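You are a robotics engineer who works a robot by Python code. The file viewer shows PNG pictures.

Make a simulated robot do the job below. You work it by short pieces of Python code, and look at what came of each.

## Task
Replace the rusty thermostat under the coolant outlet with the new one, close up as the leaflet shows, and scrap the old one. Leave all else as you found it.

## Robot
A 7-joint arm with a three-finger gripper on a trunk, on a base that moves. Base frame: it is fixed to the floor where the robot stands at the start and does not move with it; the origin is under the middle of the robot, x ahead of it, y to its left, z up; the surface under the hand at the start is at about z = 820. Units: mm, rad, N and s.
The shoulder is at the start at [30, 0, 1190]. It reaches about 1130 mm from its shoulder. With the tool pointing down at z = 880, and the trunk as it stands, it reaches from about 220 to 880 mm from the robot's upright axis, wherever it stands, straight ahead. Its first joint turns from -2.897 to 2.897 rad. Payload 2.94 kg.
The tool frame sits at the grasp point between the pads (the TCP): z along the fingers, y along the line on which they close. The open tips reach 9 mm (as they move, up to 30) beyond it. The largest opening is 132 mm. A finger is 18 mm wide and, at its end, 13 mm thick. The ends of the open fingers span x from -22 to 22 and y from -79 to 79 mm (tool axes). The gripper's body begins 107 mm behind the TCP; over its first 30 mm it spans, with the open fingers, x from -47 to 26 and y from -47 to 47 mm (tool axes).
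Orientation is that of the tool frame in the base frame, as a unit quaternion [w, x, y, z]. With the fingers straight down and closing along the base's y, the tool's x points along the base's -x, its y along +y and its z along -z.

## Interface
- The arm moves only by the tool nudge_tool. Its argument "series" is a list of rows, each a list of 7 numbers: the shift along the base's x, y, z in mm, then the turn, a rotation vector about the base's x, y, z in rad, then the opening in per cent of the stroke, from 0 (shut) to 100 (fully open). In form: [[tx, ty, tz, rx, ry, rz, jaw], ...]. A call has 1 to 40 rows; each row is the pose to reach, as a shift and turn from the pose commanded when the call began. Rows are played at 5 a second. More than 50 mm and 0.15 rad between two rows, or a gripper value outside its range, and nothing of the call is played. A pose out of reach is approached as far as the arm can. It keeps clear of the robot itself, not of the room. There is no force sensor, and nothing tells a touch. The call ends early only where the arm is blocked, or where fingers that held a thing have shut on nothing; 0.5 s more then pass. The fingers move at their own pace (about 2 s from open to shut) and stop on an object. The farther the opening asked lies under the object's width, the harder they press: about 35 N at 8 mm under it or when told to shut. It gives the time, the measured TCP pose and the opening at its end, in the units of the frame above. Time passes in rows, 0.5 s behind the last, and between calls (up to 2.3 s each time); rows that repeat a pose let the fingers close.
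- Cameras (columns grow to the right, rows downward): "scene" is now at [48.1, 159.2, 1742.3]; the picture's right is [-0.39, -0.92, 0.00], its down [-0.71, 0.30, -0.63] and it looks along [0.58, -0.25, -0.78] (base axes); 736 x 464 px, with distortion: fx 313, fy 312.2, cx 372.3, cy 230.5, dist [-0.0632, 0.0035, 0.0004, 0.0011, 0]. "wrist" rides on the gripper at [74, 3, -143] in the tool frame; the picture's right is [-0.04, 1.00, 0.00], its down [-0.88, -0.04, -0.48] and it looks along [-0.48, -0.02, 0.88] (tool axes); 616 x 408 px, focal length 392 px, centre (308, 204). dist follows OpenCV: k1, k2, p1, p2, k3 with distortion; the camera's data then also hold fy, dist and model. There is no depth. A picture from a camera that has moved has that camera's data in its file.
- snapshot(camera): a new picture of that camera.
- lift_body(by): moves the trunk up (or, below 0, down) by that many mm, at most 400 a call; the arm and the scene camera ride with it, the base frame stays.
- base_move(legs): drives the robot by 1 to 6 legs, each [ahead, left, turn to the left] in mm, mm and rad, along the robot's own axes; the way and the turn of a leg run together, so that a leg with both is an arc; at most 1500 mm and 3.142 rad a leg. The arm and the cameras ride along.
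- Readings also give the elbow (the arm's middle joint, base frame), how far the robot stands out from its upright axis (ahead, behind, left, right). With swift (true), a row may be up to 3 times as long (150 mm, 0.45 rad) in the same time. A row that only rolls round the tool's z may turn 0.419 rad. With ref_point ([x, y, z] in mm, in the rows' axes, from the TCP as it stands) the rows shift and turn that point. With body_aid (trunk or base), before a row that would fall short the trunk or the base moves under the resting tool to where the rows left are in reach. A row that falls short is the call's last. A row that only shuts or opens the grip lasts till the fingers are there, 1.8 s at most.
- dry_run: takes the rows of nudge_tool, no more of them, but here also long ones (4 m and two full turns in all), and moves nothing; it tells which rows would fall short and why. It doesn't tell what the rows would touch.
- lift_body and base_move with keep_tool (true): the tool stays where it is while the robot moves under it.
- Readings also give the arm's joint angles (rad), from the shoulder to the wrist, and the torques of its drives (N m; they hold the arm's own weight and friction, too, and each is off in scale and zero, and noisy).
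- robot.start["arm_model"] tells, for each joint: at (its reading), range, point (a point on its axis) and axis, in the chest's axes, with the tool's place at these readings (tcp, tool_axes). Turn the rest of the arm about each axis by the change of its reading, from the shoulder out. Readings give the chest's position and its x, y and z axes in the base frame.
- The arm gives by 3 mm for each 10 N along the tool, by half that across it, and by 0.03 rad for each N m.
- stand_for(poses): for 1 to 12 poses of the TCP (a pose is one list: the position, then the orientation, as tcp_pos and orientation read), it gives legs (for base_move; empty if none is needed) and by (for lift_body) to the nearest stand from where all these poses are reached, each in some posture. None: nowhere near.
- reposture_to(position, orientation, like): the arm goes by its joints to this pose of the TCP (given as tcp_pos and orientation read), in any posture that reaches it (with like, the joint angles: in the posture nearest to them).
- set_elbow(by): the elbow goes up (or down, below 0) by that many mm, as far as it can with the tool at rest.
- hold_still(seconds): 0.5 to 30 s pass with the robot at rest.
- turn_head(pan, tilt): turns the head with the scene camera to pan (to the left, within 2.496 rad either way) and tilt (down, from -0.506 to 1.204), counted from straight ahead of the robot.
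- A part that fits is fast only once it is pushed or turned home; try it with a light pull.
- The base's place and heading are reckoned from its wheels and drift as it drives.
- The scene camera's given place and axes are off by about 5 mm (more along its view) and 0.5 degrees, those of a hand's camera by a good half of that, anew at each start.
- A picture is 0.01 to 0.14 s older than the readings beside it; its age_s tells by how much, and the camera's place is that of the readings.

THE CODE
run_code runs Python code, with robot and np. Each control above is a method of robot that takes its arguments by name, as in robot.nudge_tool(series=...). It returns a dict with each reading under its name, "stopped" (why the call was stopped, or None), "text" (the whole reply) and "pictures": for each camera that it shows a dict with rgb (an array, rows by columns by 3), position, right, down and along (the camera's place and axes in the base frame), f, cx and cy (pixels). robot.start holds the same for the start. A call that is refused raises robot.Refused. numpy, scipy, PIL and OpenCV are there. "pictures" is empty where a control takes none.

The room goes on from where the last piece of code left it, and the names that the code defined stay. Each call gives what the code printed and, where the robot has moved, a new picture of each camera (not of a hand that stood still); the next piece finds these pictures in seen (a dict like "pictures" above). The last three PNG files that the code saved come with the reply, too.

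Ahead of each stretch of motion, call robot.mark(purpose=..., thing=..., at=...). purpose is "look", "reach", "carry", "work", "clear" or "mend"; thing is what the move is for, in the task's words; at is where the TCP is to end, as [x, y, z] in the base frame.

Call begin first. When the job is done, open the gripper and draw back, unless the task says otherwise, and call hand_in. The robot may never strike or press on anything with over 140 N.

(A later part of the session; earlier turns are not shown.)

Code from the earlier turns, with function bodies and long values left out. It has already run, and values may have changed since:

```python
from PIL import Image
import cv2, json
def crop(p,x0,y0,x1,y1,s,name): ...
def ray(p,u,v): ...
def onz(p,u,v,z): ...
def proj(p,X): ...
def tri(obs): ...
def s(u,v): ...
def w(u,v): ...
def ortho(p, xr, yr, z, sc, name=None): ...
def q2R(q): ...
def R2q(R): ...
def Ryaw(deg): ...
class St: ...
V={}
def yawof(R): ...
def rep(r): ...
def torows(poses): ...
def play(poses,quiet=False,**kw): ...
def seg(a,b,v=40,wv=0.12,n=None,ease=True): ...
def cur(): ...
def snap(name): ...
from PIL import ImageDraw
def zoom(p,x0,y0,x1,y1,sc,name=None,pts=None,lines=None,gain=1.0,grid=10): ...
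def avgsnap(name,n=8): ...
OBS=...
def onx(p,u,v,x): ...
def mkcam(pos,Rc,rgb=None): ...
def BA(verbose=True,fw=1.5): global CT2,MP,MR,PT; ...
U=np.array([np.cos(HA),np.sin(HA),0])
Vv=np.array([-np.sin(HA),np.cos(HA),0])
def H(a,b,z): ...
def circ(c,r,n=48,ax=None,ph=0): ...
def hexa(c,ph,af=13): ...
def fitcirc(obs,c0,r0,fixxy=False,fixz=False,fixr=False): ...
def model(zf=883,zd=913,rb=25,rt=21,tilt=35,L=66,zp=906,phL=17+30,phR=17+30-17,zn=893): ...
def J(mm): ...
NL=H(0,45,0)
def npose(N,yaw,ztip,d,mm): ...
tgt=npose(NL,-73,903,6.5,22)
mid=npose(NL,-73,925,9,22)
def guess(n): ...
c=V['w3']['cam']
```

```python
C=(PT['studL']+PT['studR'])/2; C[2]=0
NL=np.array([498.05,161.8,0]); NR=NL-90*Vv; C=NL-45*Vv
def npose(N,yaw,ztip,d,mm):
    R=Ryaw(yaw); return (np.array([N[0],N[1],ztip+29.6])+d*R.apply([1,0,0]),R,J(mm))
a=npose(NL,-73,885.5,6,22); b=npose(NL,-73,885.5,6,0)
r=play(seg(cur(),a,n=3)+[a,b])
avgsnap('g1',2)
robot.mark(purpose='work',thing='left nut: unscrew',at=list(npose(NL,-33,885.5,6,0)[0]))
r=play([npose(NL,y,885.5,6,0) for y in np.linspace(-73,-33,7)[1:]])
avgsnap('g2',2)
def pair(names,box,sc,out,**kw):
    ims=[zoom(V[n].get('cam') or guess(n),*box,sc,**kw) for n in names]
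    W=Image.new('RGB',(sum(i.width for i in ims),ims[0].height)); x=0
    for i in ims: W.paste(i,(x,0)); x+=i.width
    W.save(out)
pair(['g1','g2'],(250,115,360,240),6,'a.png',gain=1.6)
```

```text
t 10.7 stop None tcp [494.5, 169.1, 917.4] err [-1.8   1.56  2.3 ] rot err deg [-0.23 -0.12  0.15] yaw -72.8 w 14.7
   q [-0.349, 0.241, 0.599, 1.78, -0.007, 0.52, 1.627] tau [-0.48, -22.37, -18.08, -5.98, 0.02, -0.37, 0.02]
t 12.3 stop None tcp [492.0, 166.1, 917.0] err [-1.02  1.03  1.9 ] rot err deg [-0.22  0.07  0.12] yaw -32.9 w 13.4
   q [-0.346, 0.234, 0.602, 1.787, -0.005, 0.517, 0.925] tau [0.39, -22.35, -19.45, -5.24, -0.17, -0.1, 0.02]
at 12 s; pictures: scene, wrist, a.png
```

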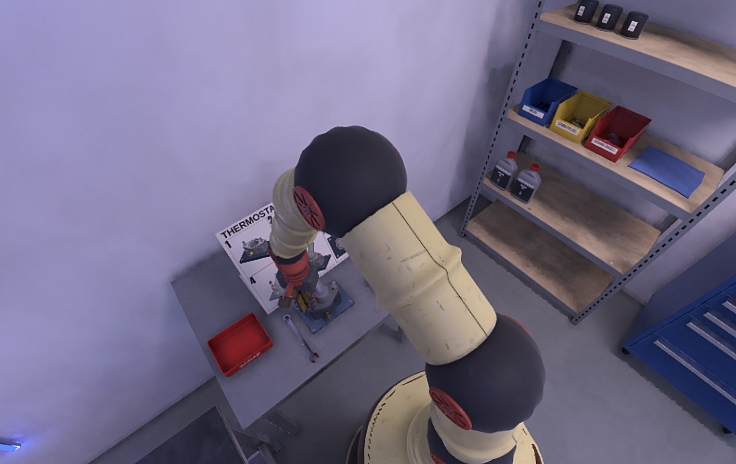

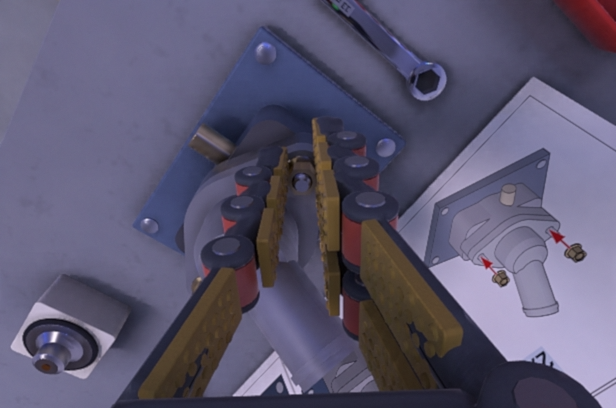

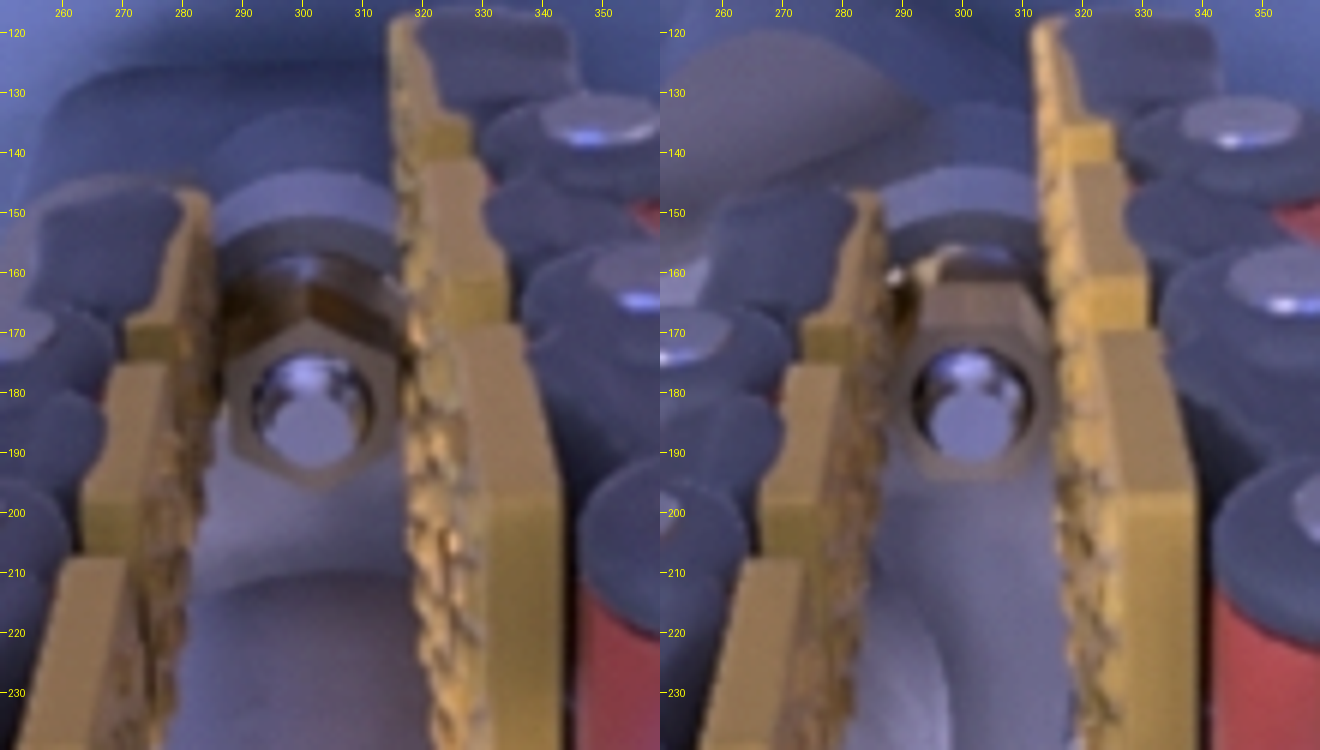

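```python
def topview(n,c,z,rad=14,sc=20,gain=2.0,ph=None,cam=None):
    # rectified view on plane z, up = +U, left = +V
    cam=cam or V[n].get('cam') or guess(n)
    g=(np.arange(2*rad*sc)-rad*sc+.5)/sc
    B,A=np.meshgrid(-g,-g)
    pts=np.array([c[0],c[1],z])+A.reshape(-1,1)*U+B.reshape(-1,1)*Vv
    uv=proj(cam,pts).astype(np.float32)
    im=cv2.remap(V[n]['rgb'].astype(np.float32),uv[:,0].reshape(A.shape),uv[:,1].reshape(A.shape),cv2.INTER_CUBIC)
    im=Image.fromarray(np.clip(im*gain,0,255).astype(np.uint8)); d=ImageDraw.Draw(im); m=rad*sc
    d.line([(m-5,m),(m+5,m)],fill='lime'); d.line([(m,m-5),(m,m+5)],fill='lime'); d.text((3,3),n,fill='yellow')
    if ph is not None:
        for q in hexa([0,0,0],ph): X,Y=m-(q@Vv)*sc,m-(q@U)*sc; d.ellipse([X-2,Y-2,X+2,Y+2],outline='red')
    return im
def row(ims,out,cols=None):
    cols=cols or len(ims); w_,h_=max(i.width for i in ims),max(i.height for i in ims)
    W=Image.new('RGB',(w_*cols,h_*((len(ims)+cols-1)//cols)))
    for k,i in enumerate(ims): W.paste(i,(k%cols*w_,k//cols*h_))
    W.save(out)
avgsnap('g2',8)
row([topview(n,NL,892,rad=11,ph=47) for n in('w3','g1','g2')],'a.png')
zoom(V['g2'],400,140,616,380,5,'b.png',gain=1.4)
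```

```text
at 12 s; pictures: a.png, b.png
```

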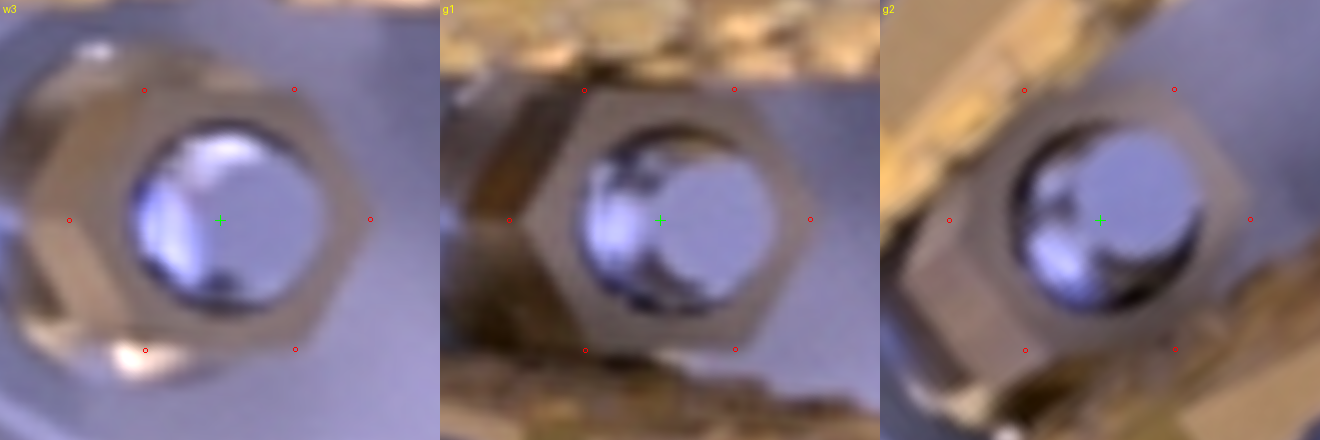

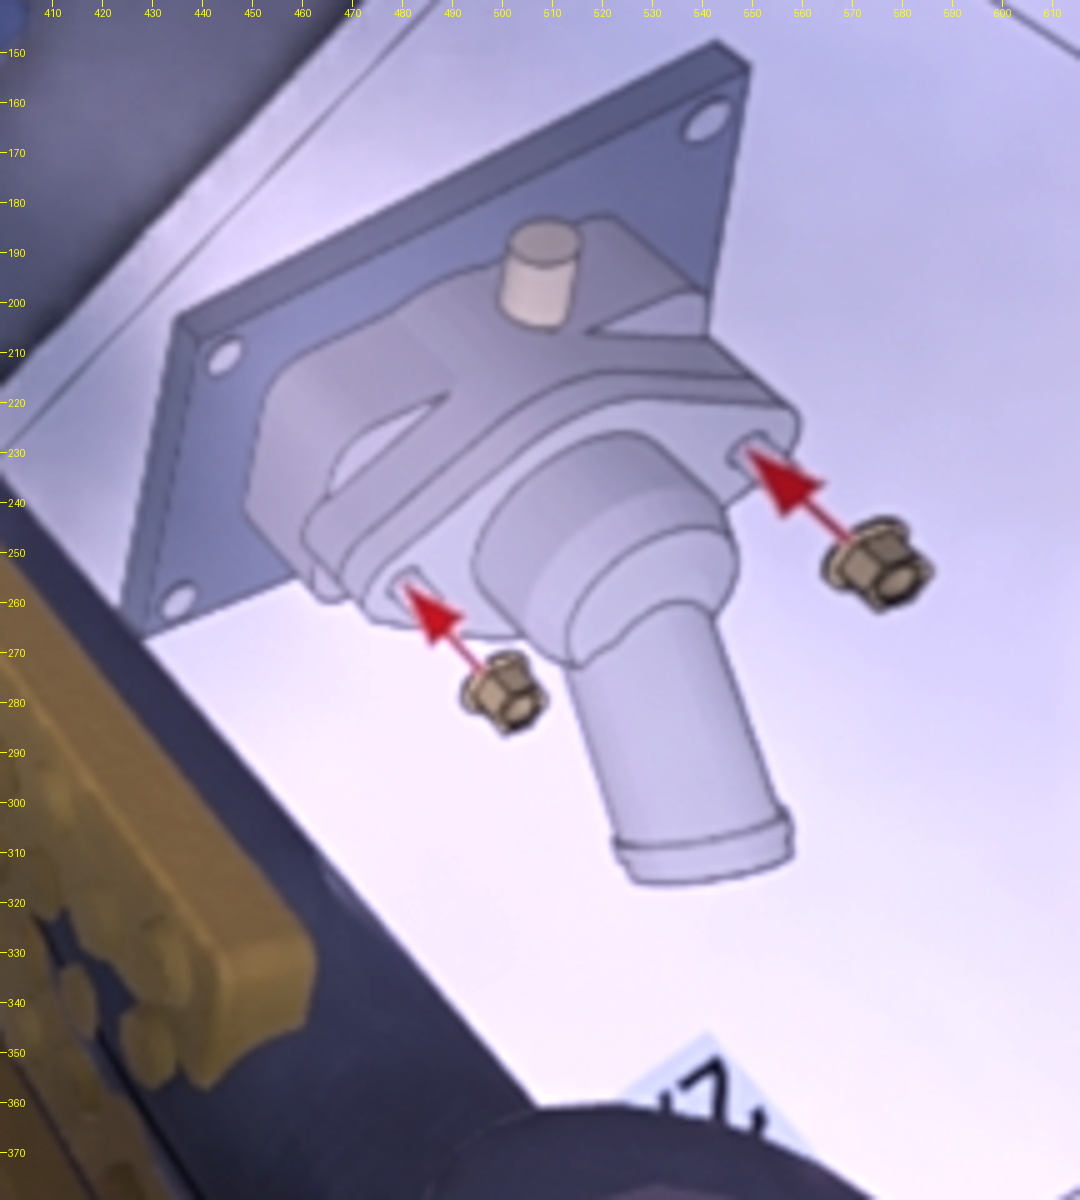

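```python
r=play([npose(NL,y,885.5,6,0) for y in np.linspace(-33,-8,5)[1:]])
avgsnap('g3',8)
row([topview(n,NL,892,rad=11,ph=47) for n in('g1','g2','g3')],'a.png')
pair(['g2','g3'],(250,115,360,240),6,'b.png',gain=1.6)
```

```text
t 13.5 stop None tcp [491.2, 164.0, 916.0] err [-0.91  1.36  0.9 ] rot err deg [-0.35 -0.09  0.09] yaw -7.9 w 13.4
   q [-0.34, 0.227, 0.606, 1.792, -0.005, 0.51, 0.485] tau [-0.26, -22.03, -17.53, -4.53, -0.01, 0.57, -0.07]
at 13 s; pictures: scene, wrist, a.png, b.png
```

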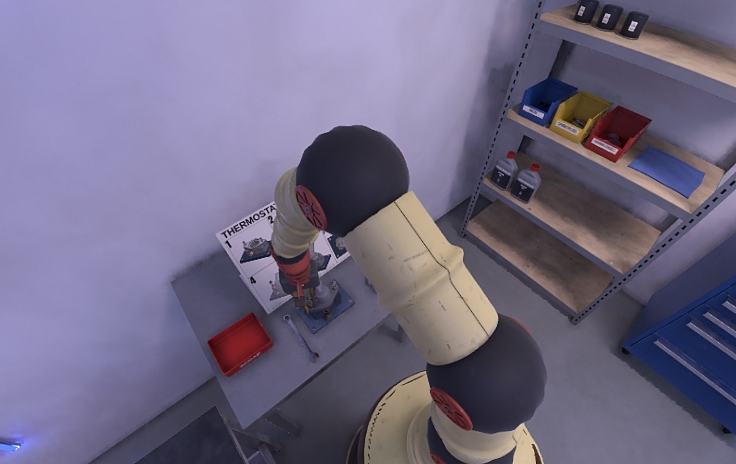

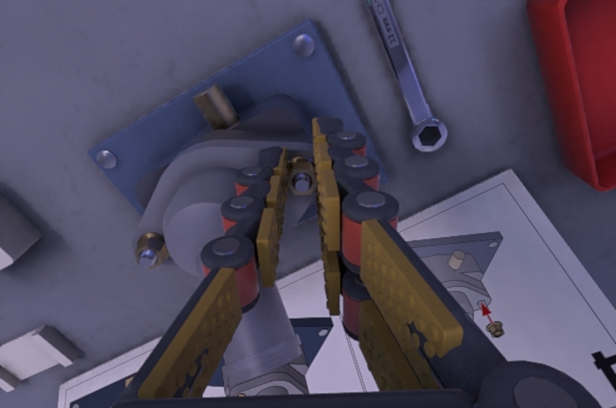

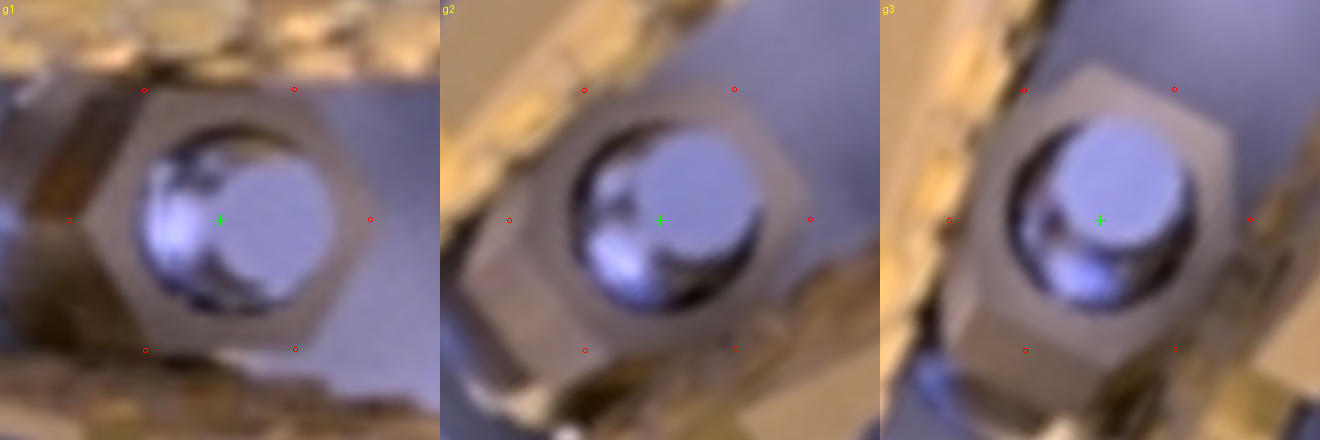

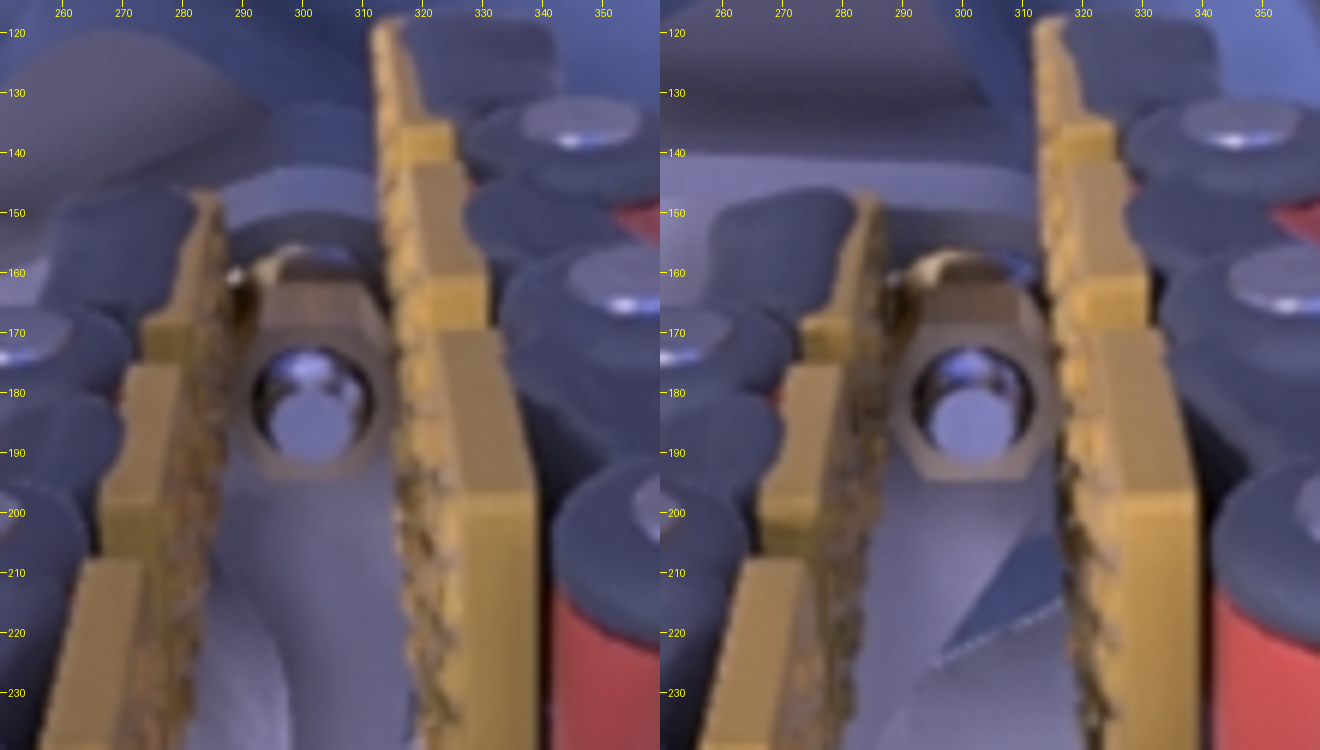

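```python
def np2(N,yaw,ztip,d,mm,e=0):
    p_,R,j=npose(N,yaw,ztip,d,mm); return (p_+e*R.apply([0,1,0]),R,j)
ps=[np2(NL,-8,885.5,6,17)]
ys=np.linspace(-8,-90,11)[1:]
for i,y in enumerate(ys):
    ps.append(np2(NL,y,886,[10,10,9,8,7,6,6,6,6,6][i],20.5 if i>0 else 17))
ps+=[np2(NL,-90,886,6,0)]*3
r=play(ps); avgsnap('g4',4)
row([topview(n,NL,892,rad=11,ph=47) for n in('g3','g4')],'a.png')
pair(['g3','g4'],(250,115,360,240),6,'b.png',gain=1.6)
```

```text
t 17.8 stop None tcp [496.0, 167.7, 918.1] err [-2.05 -0.1   2.5 ] rot err deg [-0.16 -0.    0.24] yaw -89.8 w 14.9
   q [-0.346, 0.237, 0.604, 1.773, -0.003, 0.524, 1.915] tau [-1.95, -23.13, -18.66, -5.46, 0.36, 0.45, -0.06]
at 18 s; pictures: scene, wrist, a.png, b.png
```

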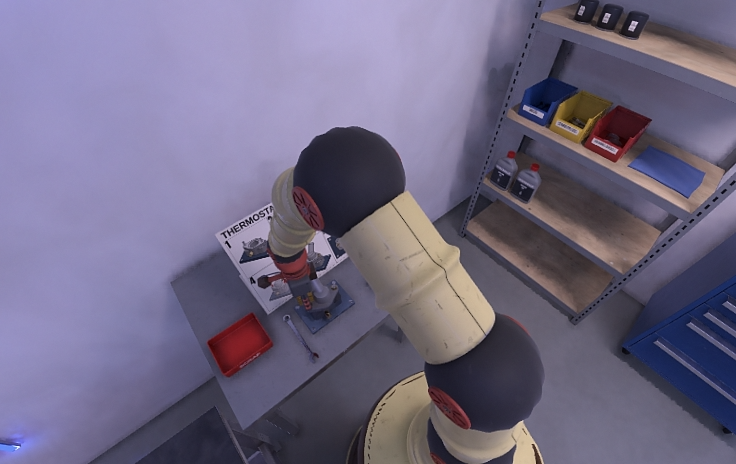

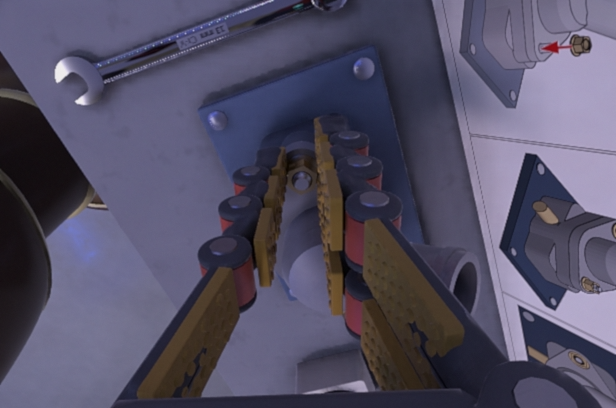

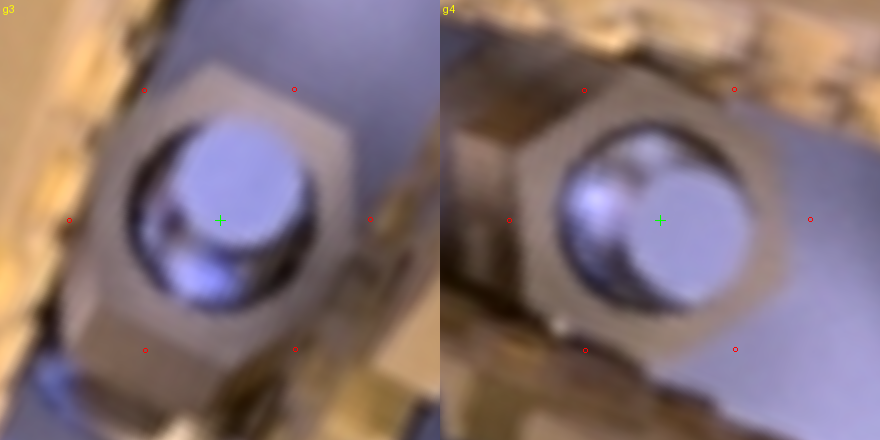

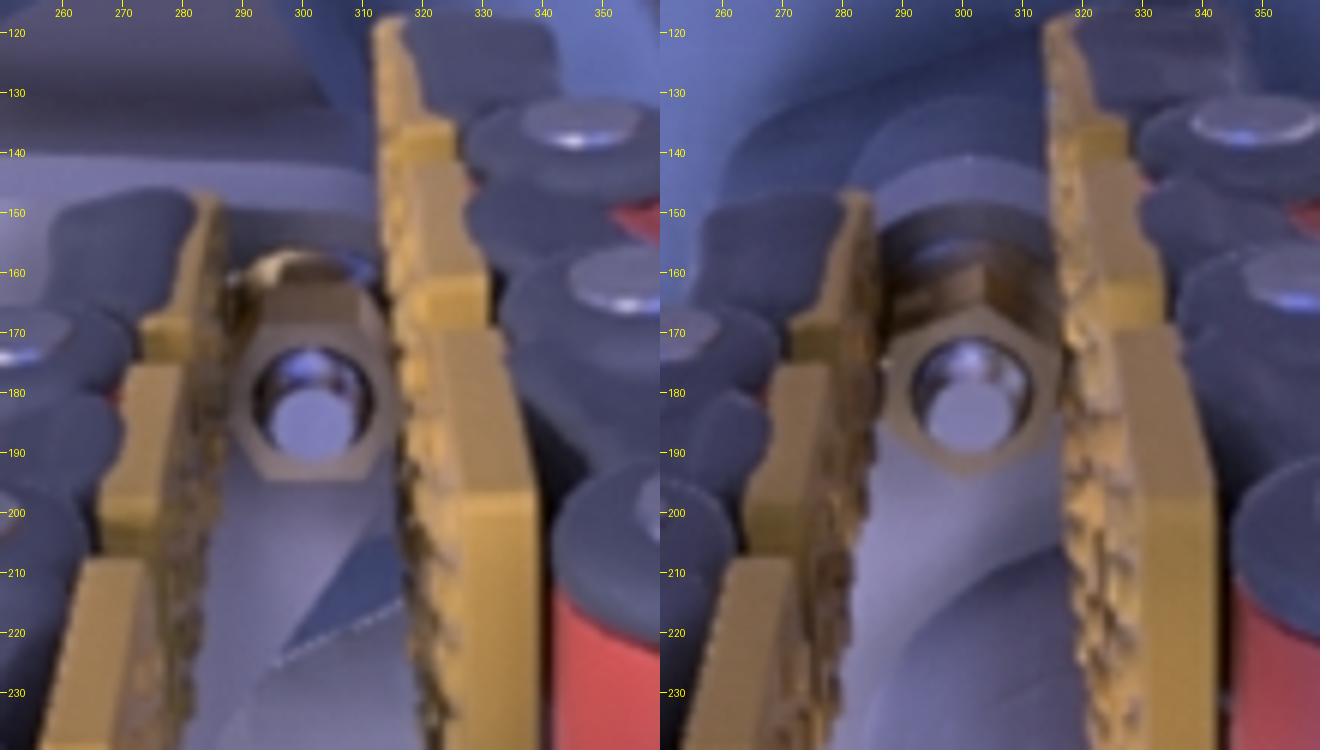

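```python
r=play([np2(NL,y,886,6,0) for y in np.linspace(-90,-3,12)[1:]]); avgsnap('g5',4)
row([topview(n,NL,892,rad=11,ph=47) for n in('g4','g5')],'a.png')
pair(['g3','g5'],(250,115,360,240),6,'b.png',gain=1.6)
```

```text
t 20.5 stop None tcp [492.6, 161.7, 918.7] err [ 0.54 -0.41  3.1 ] rot err deg [ 0.11 -0.12  0.25] yaw -2.7 w 13.3
   q [-0.337, 0.222, 0.614, 1.789, 0.003, 0.511, 0.384] tau [-0.32, -21.86, -17.9, -4.45, -0.33, 0.21, 0.09]
at 20 s; pictures: scene, wrist, a.png, b.png
```

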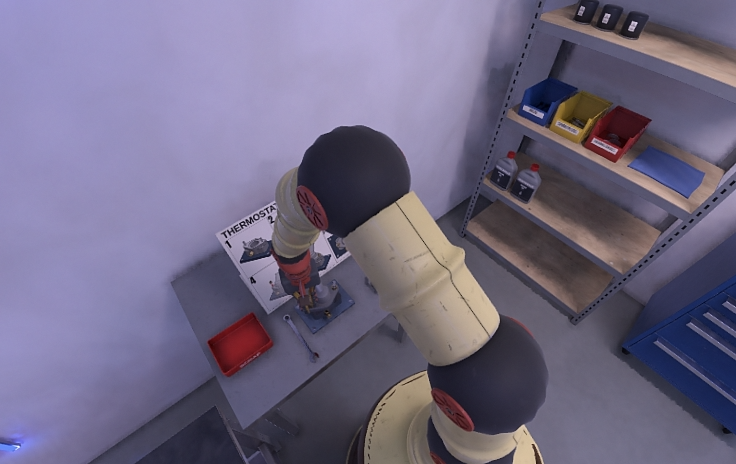

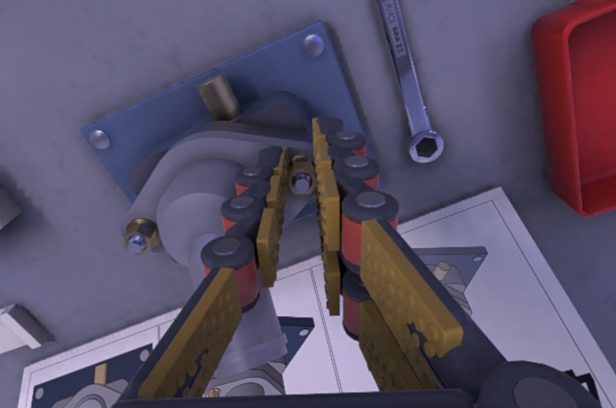

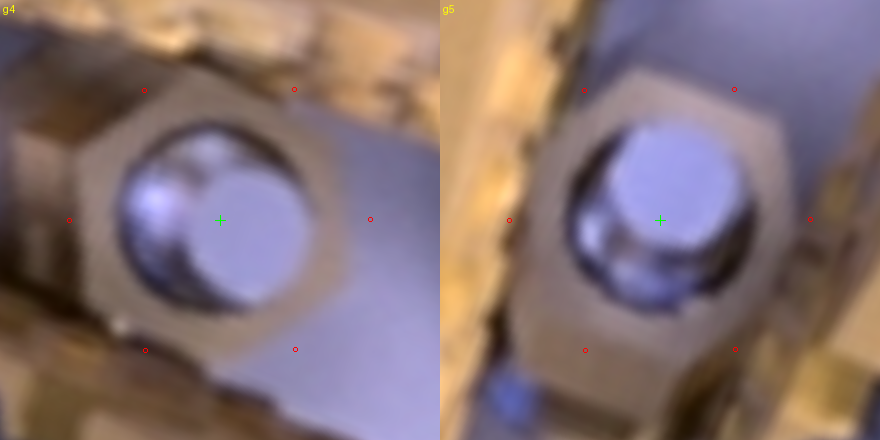

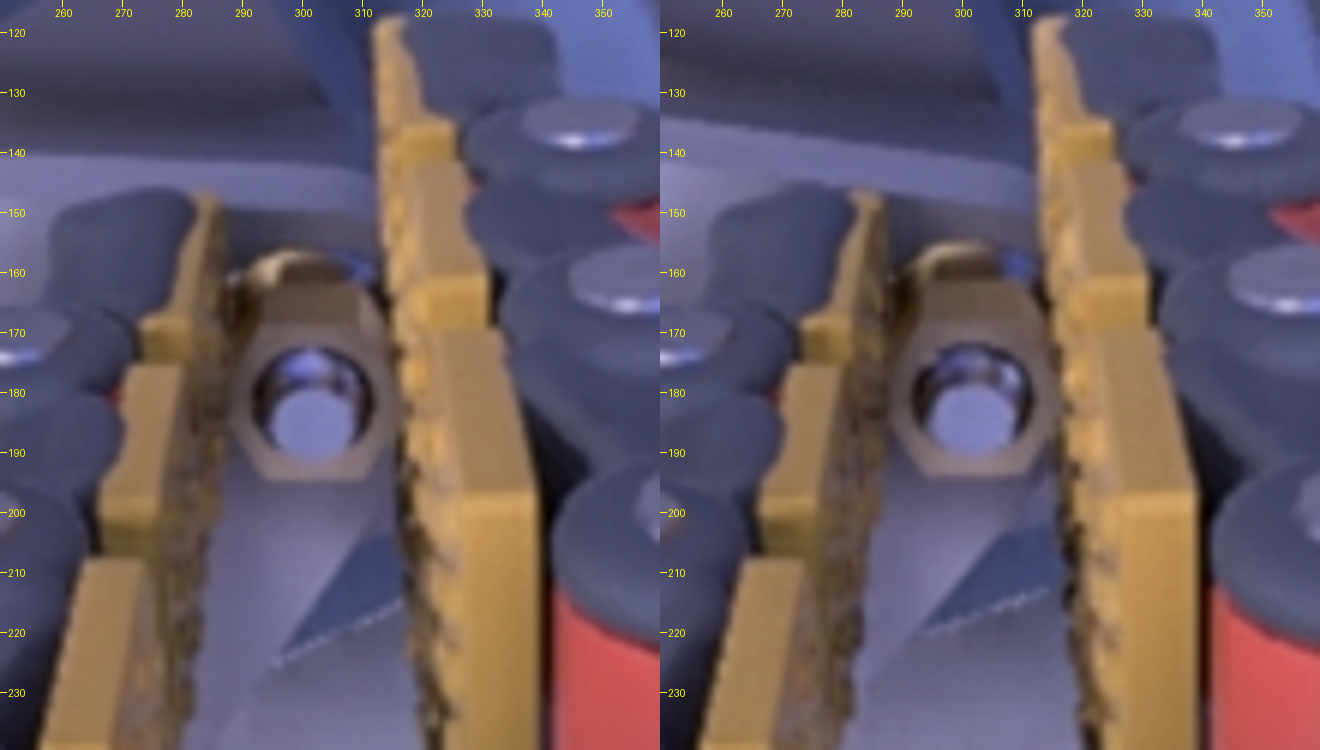

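```python
r=play([np2(NL,y,z,6,0) for y,z in zip(np.linspace(-3,14,4)[1:],(886.5,887,887))]); avgsnap('g6',4)
def back(N,y0,y1,z0,z1,d,n=14):
    # release at the gap, slide out, swing back
    sg=np.sign(d)
    ps=[np2(N,y0,z0,d,17,0.0),np2(N,y0,z0,d+sg*3,17,1.4)]
    ys=np.linspace(y0,y1,n+1)[1:]
    dd=np.interp(np.arange(n),[0,3,8,n-1],[5,5,0,0]); ee=np.interp(np.arange(n),[0,3,6],[1.4,1,0])
    for i,y in enumerate(ys): ps.append(np2(N,y,z0+(z1-z0)*(i+1)/n,d+sg*dd[i],20.5 if i>0 else 17,ee[i]))
    return ps
pair(['g5','g6'],(200,115,360,260),4,'b.png',gain=1.6)
```

```text
t 21.5 stop None tcp [491.4, 161.4, 919.3] err [-0.83  1.05  2.7 ] rot err deg [ 0.01 -0.11  0.02] yaw 14.0 w 13.3
   q [-0.335, 0.216, 0.616, 1.792, -0.003, 0.508, 0.093] tau [0.7, -22.57, -18.12, -3.8, -0.39, 1.28, -0.05]
at 21 s; pictures: scene, wrist, b.png
```

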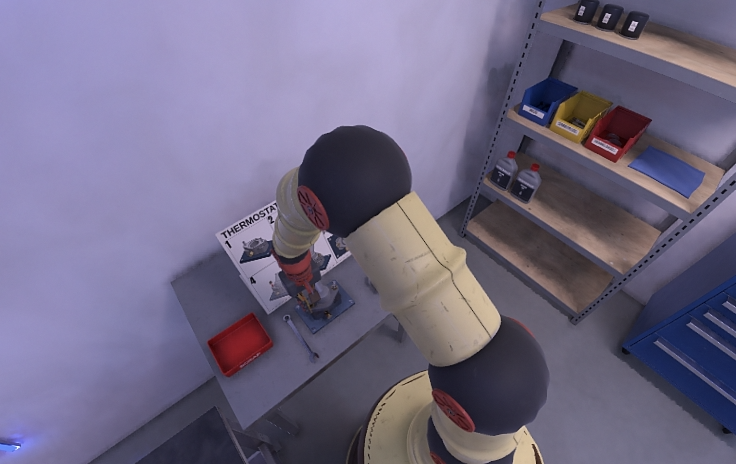

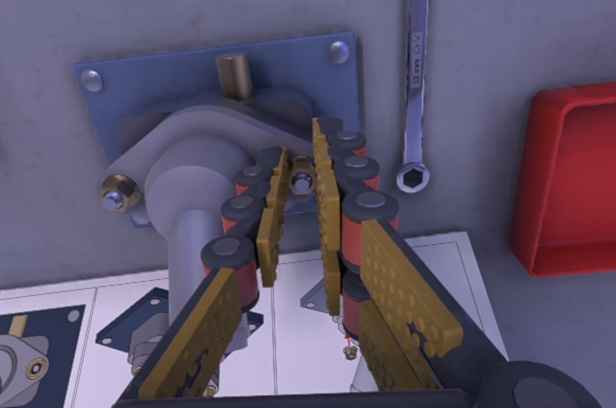

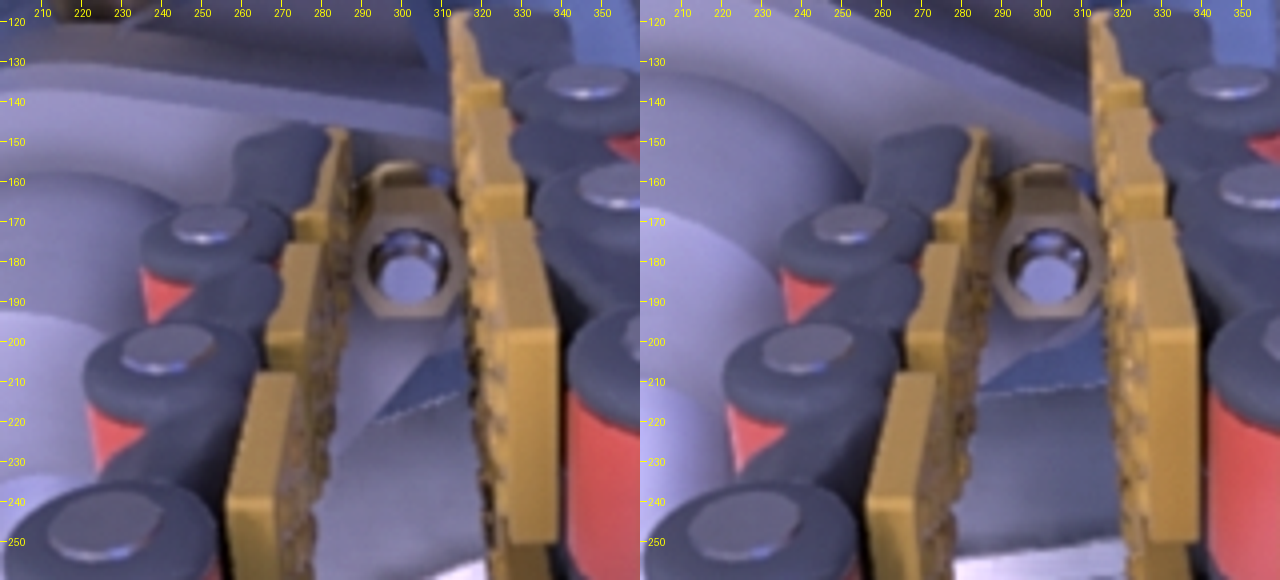

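```python
def back(N,y0,y1,z0,z1,d,n=14):
    sg=np.sign(d)
    ps=[np2(N,y0,z0,d,17,0.4),np2(N,y0,z0,d,17,1.0),np2(N,y0,z0,d,17,1.3),np2(N,y0,z0,d+sg*3,17,1.3)]
    ys=np.linspace(y0,y1,n+1)[1:]
    dd=np.interp(np.arange(n)/(n-1),[0,.25,.65,1],[5,5,0,0]); ee=np.interp(np.arange(n)/(n-1),[0,.25,.5],[1.3,1,0])
    for i,y in enumerate(ys): ps.append(np2(N,y,z0+(z1-z0)*(i+1)/n,d+sg*dd[i],20.5 if i>0 else 17,ee[i]))
    return ps
r=play(back(NL,14,-95,887,886.5,6.5)+[np2(NL,-95,886.5,6.5,0)]); avgsnap('g7',4)
row([topview(n,NL,892,rad=11,ph=47) for n in('g6','g7')],'a.png')
pair(['g6','g7'],(250,115,360,240),6,'b.png',gain=1.6)
```

```text
t 26.8 stop None tcp [497.4, 169.1, 918.0] err [-1.22  0.82  1.9 ] rot err deg [ 0.08 -0.08  0.06] yaw -94.9 w 12.6
   q [-0.346, 0.232, 0.614, 1.765, 0.003, 0.525, 1.998] tau [-0.67, -23.77, -19.54, -6.2, 0.24, -0.19, -0.02]
at 27 s; pictures: scene, wrist, a.png, b.png
```

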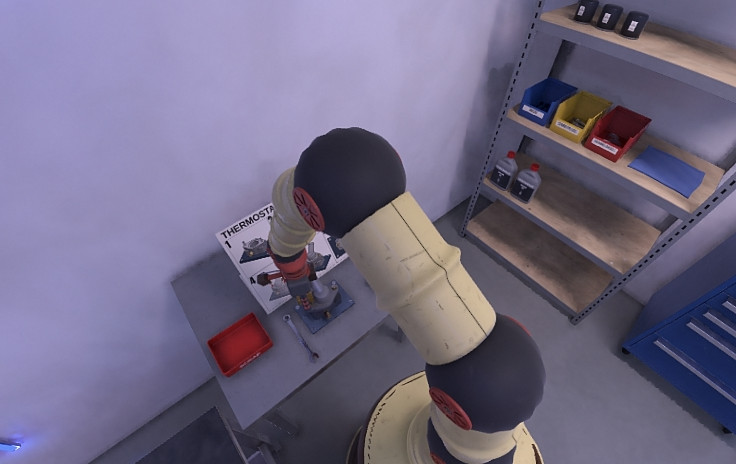

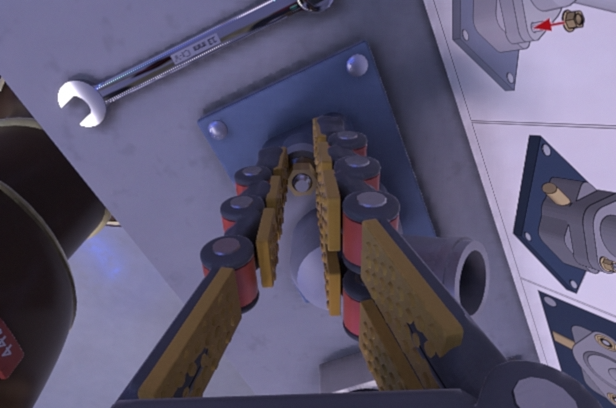

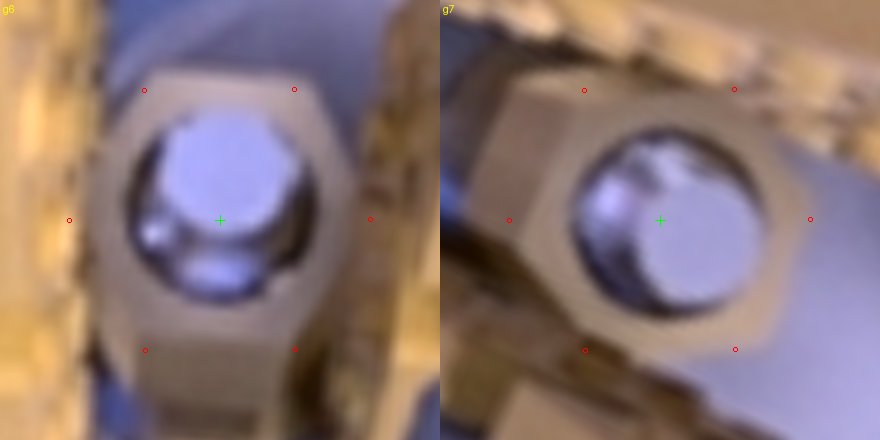

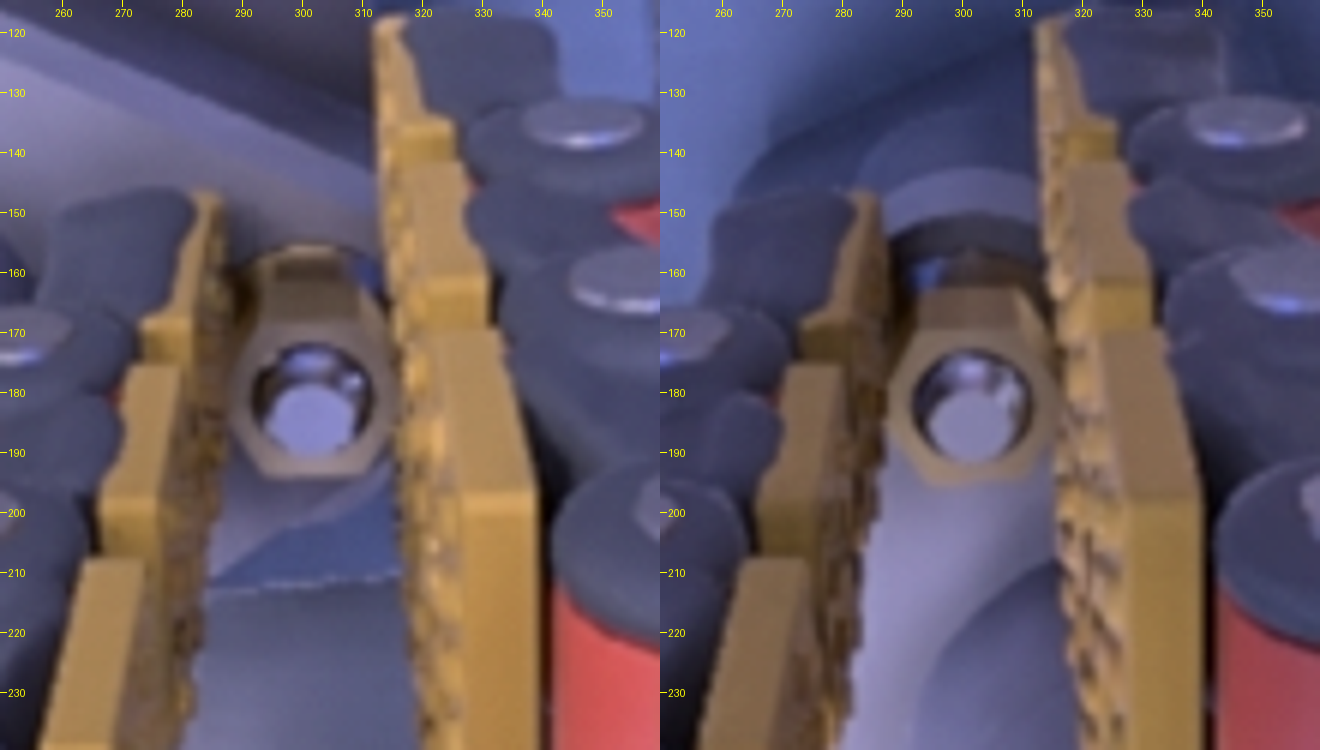

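```python
def stroke(N,y0,y1,z0,z1,d,n=14,mm=0):
    return [np2(N,y0+(y1-y0)*t,z0+(z1-z0)*t*t,d,mm) for t in np.linspace(0,1,n+1)[1:]]
try:
    r=play(stroke(NL,-95,14,886.5,888.5,6.5,n=8)); NS=8
except robot.Refused as e:
    print(e); NS=14; r=play(stroke(NL,-95,14,886.5,888.5,6.5))
avgsnap('g8',4)
pair(['g6','g8'],(275,140,330,205),10,'b.png',gain=1.6)
```

```text
t 28.9 stop None tcp [490.8, 161.6, 918.7] err [-0.94  1.37  0.6 ] rot err deg [ 0.13 -0.1   0.36] yaw 14.4 w 13.2
   q [-0.333, 0.209, 0.627, 1.785, 0.005, 0.513, 0.079] tau [0.04, -23.46, -19.88, -6.05, -0.23, 0.78, -0.03]
at 29 s; pictures: scene, wrist, b.png
```

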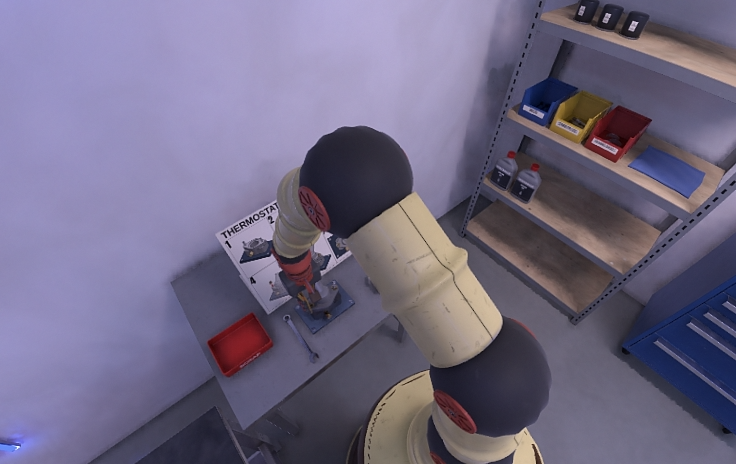

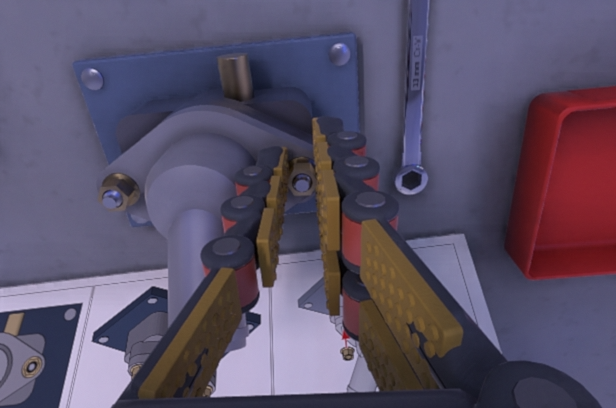

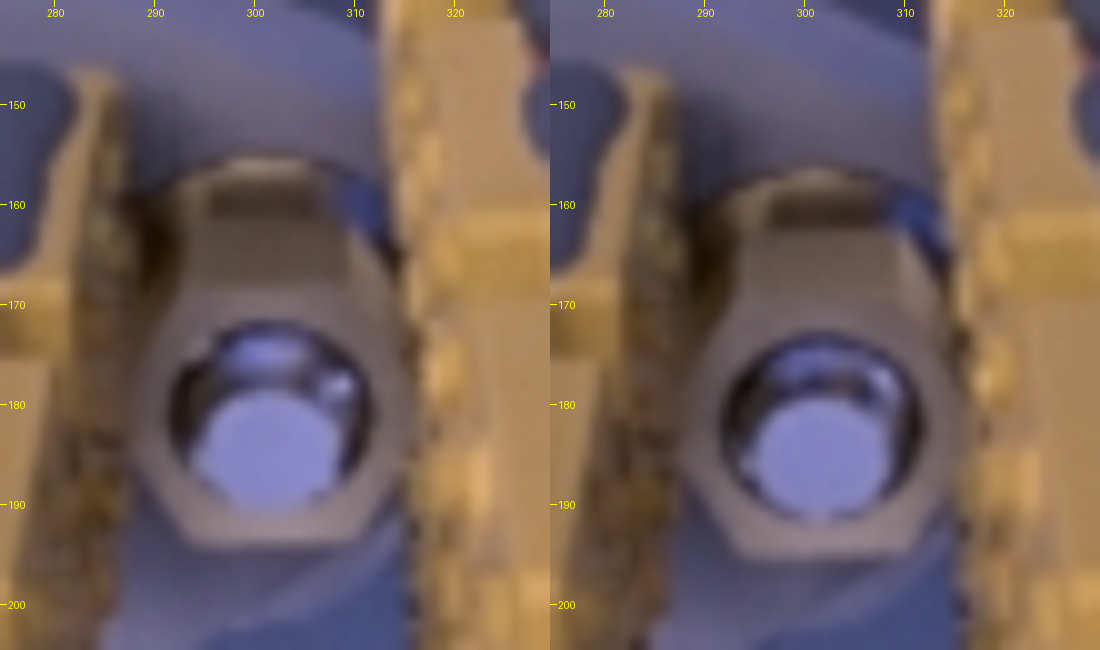

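```python
def prof(n,u0=299,u1=304,v0=150,v1=205):
    a=V[n]['rgb'][v0:v1,u0:u1].astype(float).mean(1); return a
def rise(n,v0=160,v1=200,u0=299,u1=305):
    a=prof(n,u0,u1,v0,v1); q=a[:,2]/(a[:,0]+3)   # blue/red ratio: nut ~1, stud >1.35
    i=np.argmax(q>1.28); hole=v0+i-1+(1.28-q[i-1])/(q[i]-q[i-1])
    b=a[:,2]; k=i+8+np.argmax(b[i+8:i+16]); top=np.median(b[k-1:k+2])
    g=np.diff(b[k:k+12]); m=np.argmin(g); lo=max(m-1,0); ww=np.clip(-g[lo:m+2],0,None); far=v0+k+.5+(ww*np.arange(lo,lo+len(ww))).sum()/ww.sum()
    return hole,far,far-hole
for n in('g2','g3','g5','g6','g7','g8'): print(n,np.array(rise(n)))
zt=886.5; ends=['g8']; totL=235
def cycleL(z_prev_end,z0,name):
    ps=back(NL,14,-95,z_prev_end,z0,6.5,n=7)+[np2(NL,-95,z0,6.5,0)]+stroke(NL,-95,14,z0,z0+2,6.5,n=8)
    play(ps); avgsnap(name,4); print(name,np.array(rise(name)))
cycleL(888.5,887,'g9'); totL+=120
pair(['g8','g9'],(275,140,330,205),10,'b.png',gain=1.6)
```

```text
g2 [173.24 191.34  18.11]
g3 [173.2  191.32  18.12]
g5 [172.98 190.37  17.39]
g6 [172.69 193.73  21.05]
g7 [175.75 191.38  15.63]
g8 [173.68 190.46  16.78]
Traceback (most recent call last):
  File "code22", line 15, in <module>
    cycleL(888.5,887,'g9'); totL+=120
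    ~~~~~~^^^^^^^^^^^^^^^^
  File "code22", line 14, in cycleL
    play(ps); avgsnap(name,4); print(name,np.array(rise(name)))
    ~~~~^^^^
  File "code3", line 22, in play
    r=robot.nudge_tool(series=torows(ch),**kw)
Refused: row 5 steps farther than a row can; nothing moved
at 29 s; pictures: scene, wrist
```

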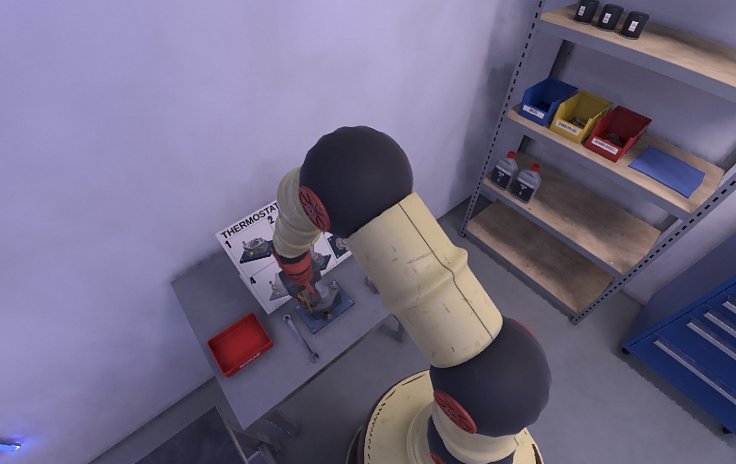

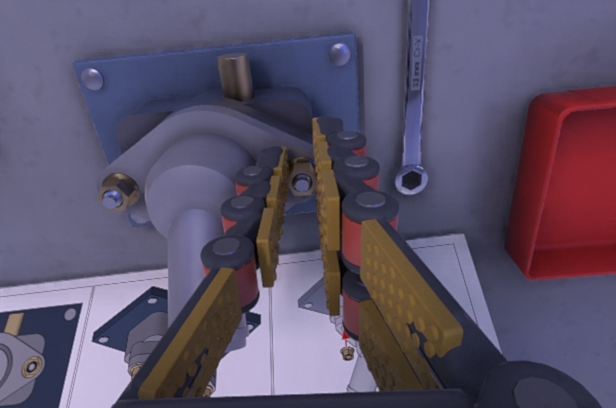

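```python
def back(N,y0,y1,z0,z1,d,e0=1.3):
    sg=np.sign(d)
    ps=[np2(N,y0,z0,d,17,0.3*e0),np2(N,y0,z0,d,17,0.8*e0),np2(N,y0,z0,d,17,e0),np2(N,y0,z0,d+sg*3,17,e0)]
    f=lambda t:np2(N,y0+(y1-y0)*t,z0+(z1-z0)*t,d+sg*np.interp(t,[0,.1,.2,.45,1],[3,4.5,4.5,0,0]),20.5 if t>0.1 else 17,np.interp(t,[0,.2,.45],[e0,e0*.8,0]))
    t=0
    while t<1:
        for tt in np.arange(min(t+0.2,1),t,-0.002):
            q=f(tt); a=np.linalg.norm((q[1]*ps[-1][1].inv()).as_rotvec()); s_=np.linalg.norm(q[0]-ps[-1][0])
            if a<0.148 or (a<0.3 and s_<1.7): break
        t=tt; ps.append(q)
    return ps
def cycleL(z_prev_end,z0,name):
    ps=back(NL,14,-95,z_prev_end,z0,6.5)+[np2(NL,-95,z0,6.5,0)]+stroke(NL,-95,14,z0,z0+2,6.5,n=8)
    print(len(ps)); play(ps); avgsnap(name,4); print(name,np.array(rise(name)))
cycleL(888.5,887,'g9'); totL+=120
pair(['g8','g9'],(275,140,330,205),10,'b.png',gain=1.6)
```

```text
23
t 35.7 stop None tcp [491.2, 161.6, 919.1] err [-0.54  1.37  0.5 ] rot err deg [ 0.27 -0.31  0.48] yaw 14.5 w 13.2
   q [-0.332, 0.216, 0.611, 1.799, 0.009, 0.506, 0.073] tau [0.12, -26.02, -19.4, -6.28, -0.46, 0.88, 0.03]
g9 [173.5  189.39  15.89]
at 36 s; pictures: scene, wrist, b.png
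```

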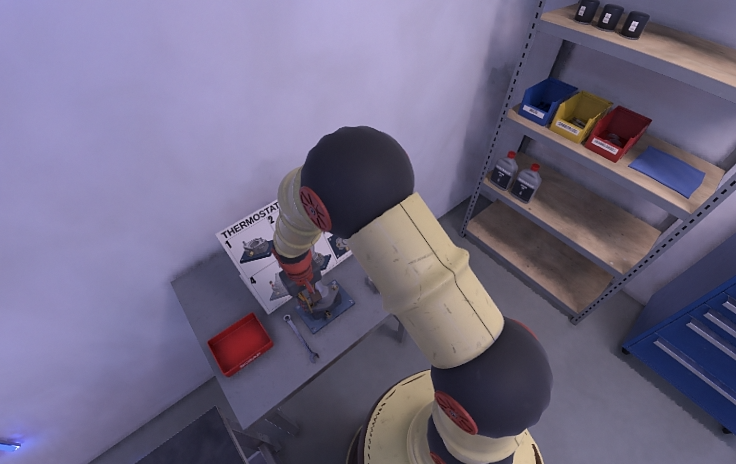

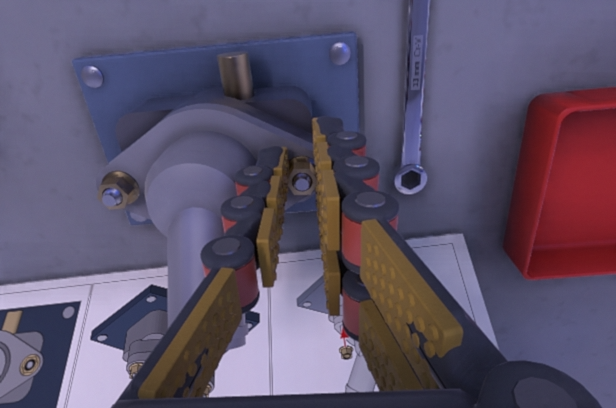

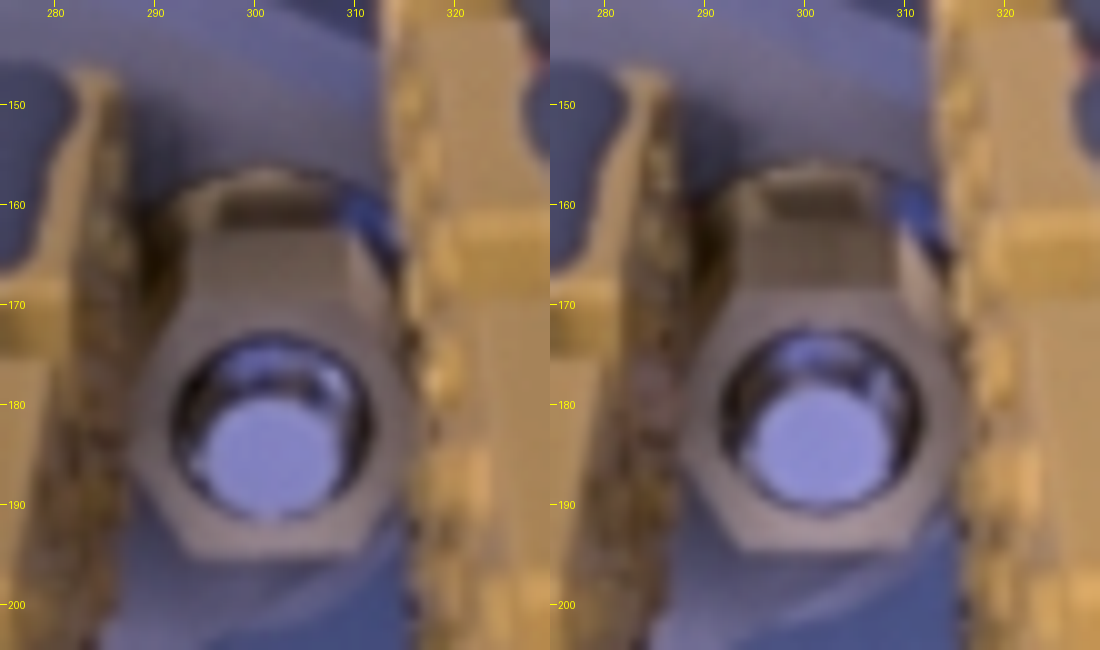

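```python
def edge(n,ch,sgn,v0,v1,u0=299,u1=305):
    a=V[n]['rgb'][v0-2:v1+3,u0:u1,ch].astype(float).mean(1); g=sgn*np.diff(a)
    m=2+np.argmax(g[2:-2]); ww=np.clip(g[m-1:m+2],0,None); return v0-2+.5+(ww*np.arange(m-1,m+2)).sum()/ww.sum()
def rise(n):
    far=edge(n,0,-1,193,199); near=edge(n,0,1,int(far)-21,int(far)-13); return near,far,far-near
for n in('g2','g3','g5','g6','g7','g8','g9'): print(n,np.array(rise(n)))
z0=887; k=9; names=['g9']
for i in range(3):
    k+=1; cycleL(z0+2,z0+.42,f'g{k}'); z0+=.42; totL+=120; names.append(f'g{k}')
    if abs(rise(f'g{k}')[2]-rise(f'g{k-1}')[2]-0.4)>0.6: break
print(totL)
pair(names,(280,145,325,205),7,'b.png',gain=1.6)
```

```text
g2 [173.96 194.59  20.63]
g3 [179.6  194.53  14.93]
g5 [178.83 193.76  14.94]
g6 [173.78 193.82  20.05]
g7 [174.86 195.27  20.41]
g8 [179.41 195.21  15.81]
g9 [178.29 194.52  16.23]
23
t 42.4 stop None tcp [491.0, 162.0, 919.1] err [-0.74  1.77  0.08] rot err deg [ 0.16 -0.33  0.14] yaw 14.1 w 13.2
   q [-0.335, 0.211, 0.618, 1.792, 0.005, 0.511, 0.082] tau [0.15, -23.1, -18.94, -3.99, 0.05, 1.63, -0.04]
g10 [176.54 192.96  16.42]
23
t 48.9 stop None tcp [491.6, 161.3, 919.4] err [-0.14  1.07 -0.04] rot err deg [ 0.13 -0.1   0.36] yaw 14.4 w 13.2
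   q [-0.333, 0.206, 0.628, 1.785, 0.003, 0.515, 0.082] tau [0.54, -24.43, -20.61, -6.18, -0.28, 0.23, -0.04]
g11 [178.23 195.15  16.93]
23
t 55.2 stop None tcp [492.0, 161.3, 919.7] err [ 0.26  1.07 -0.16] rot err deg [ 0.27 -0.31  0.48] yaw 14.5 w 13.2
   q [-0.333, 0.204, 0.637, 1.782, 0.007, 0.508, 0.075] tau [-0.21, -24.14, -19.85, -5.16, -0.06, 1.28, -0.03]
g12 [177.3  194.51  17.22]
715
at 55 s; pictures: scene, wrist, b.png
```

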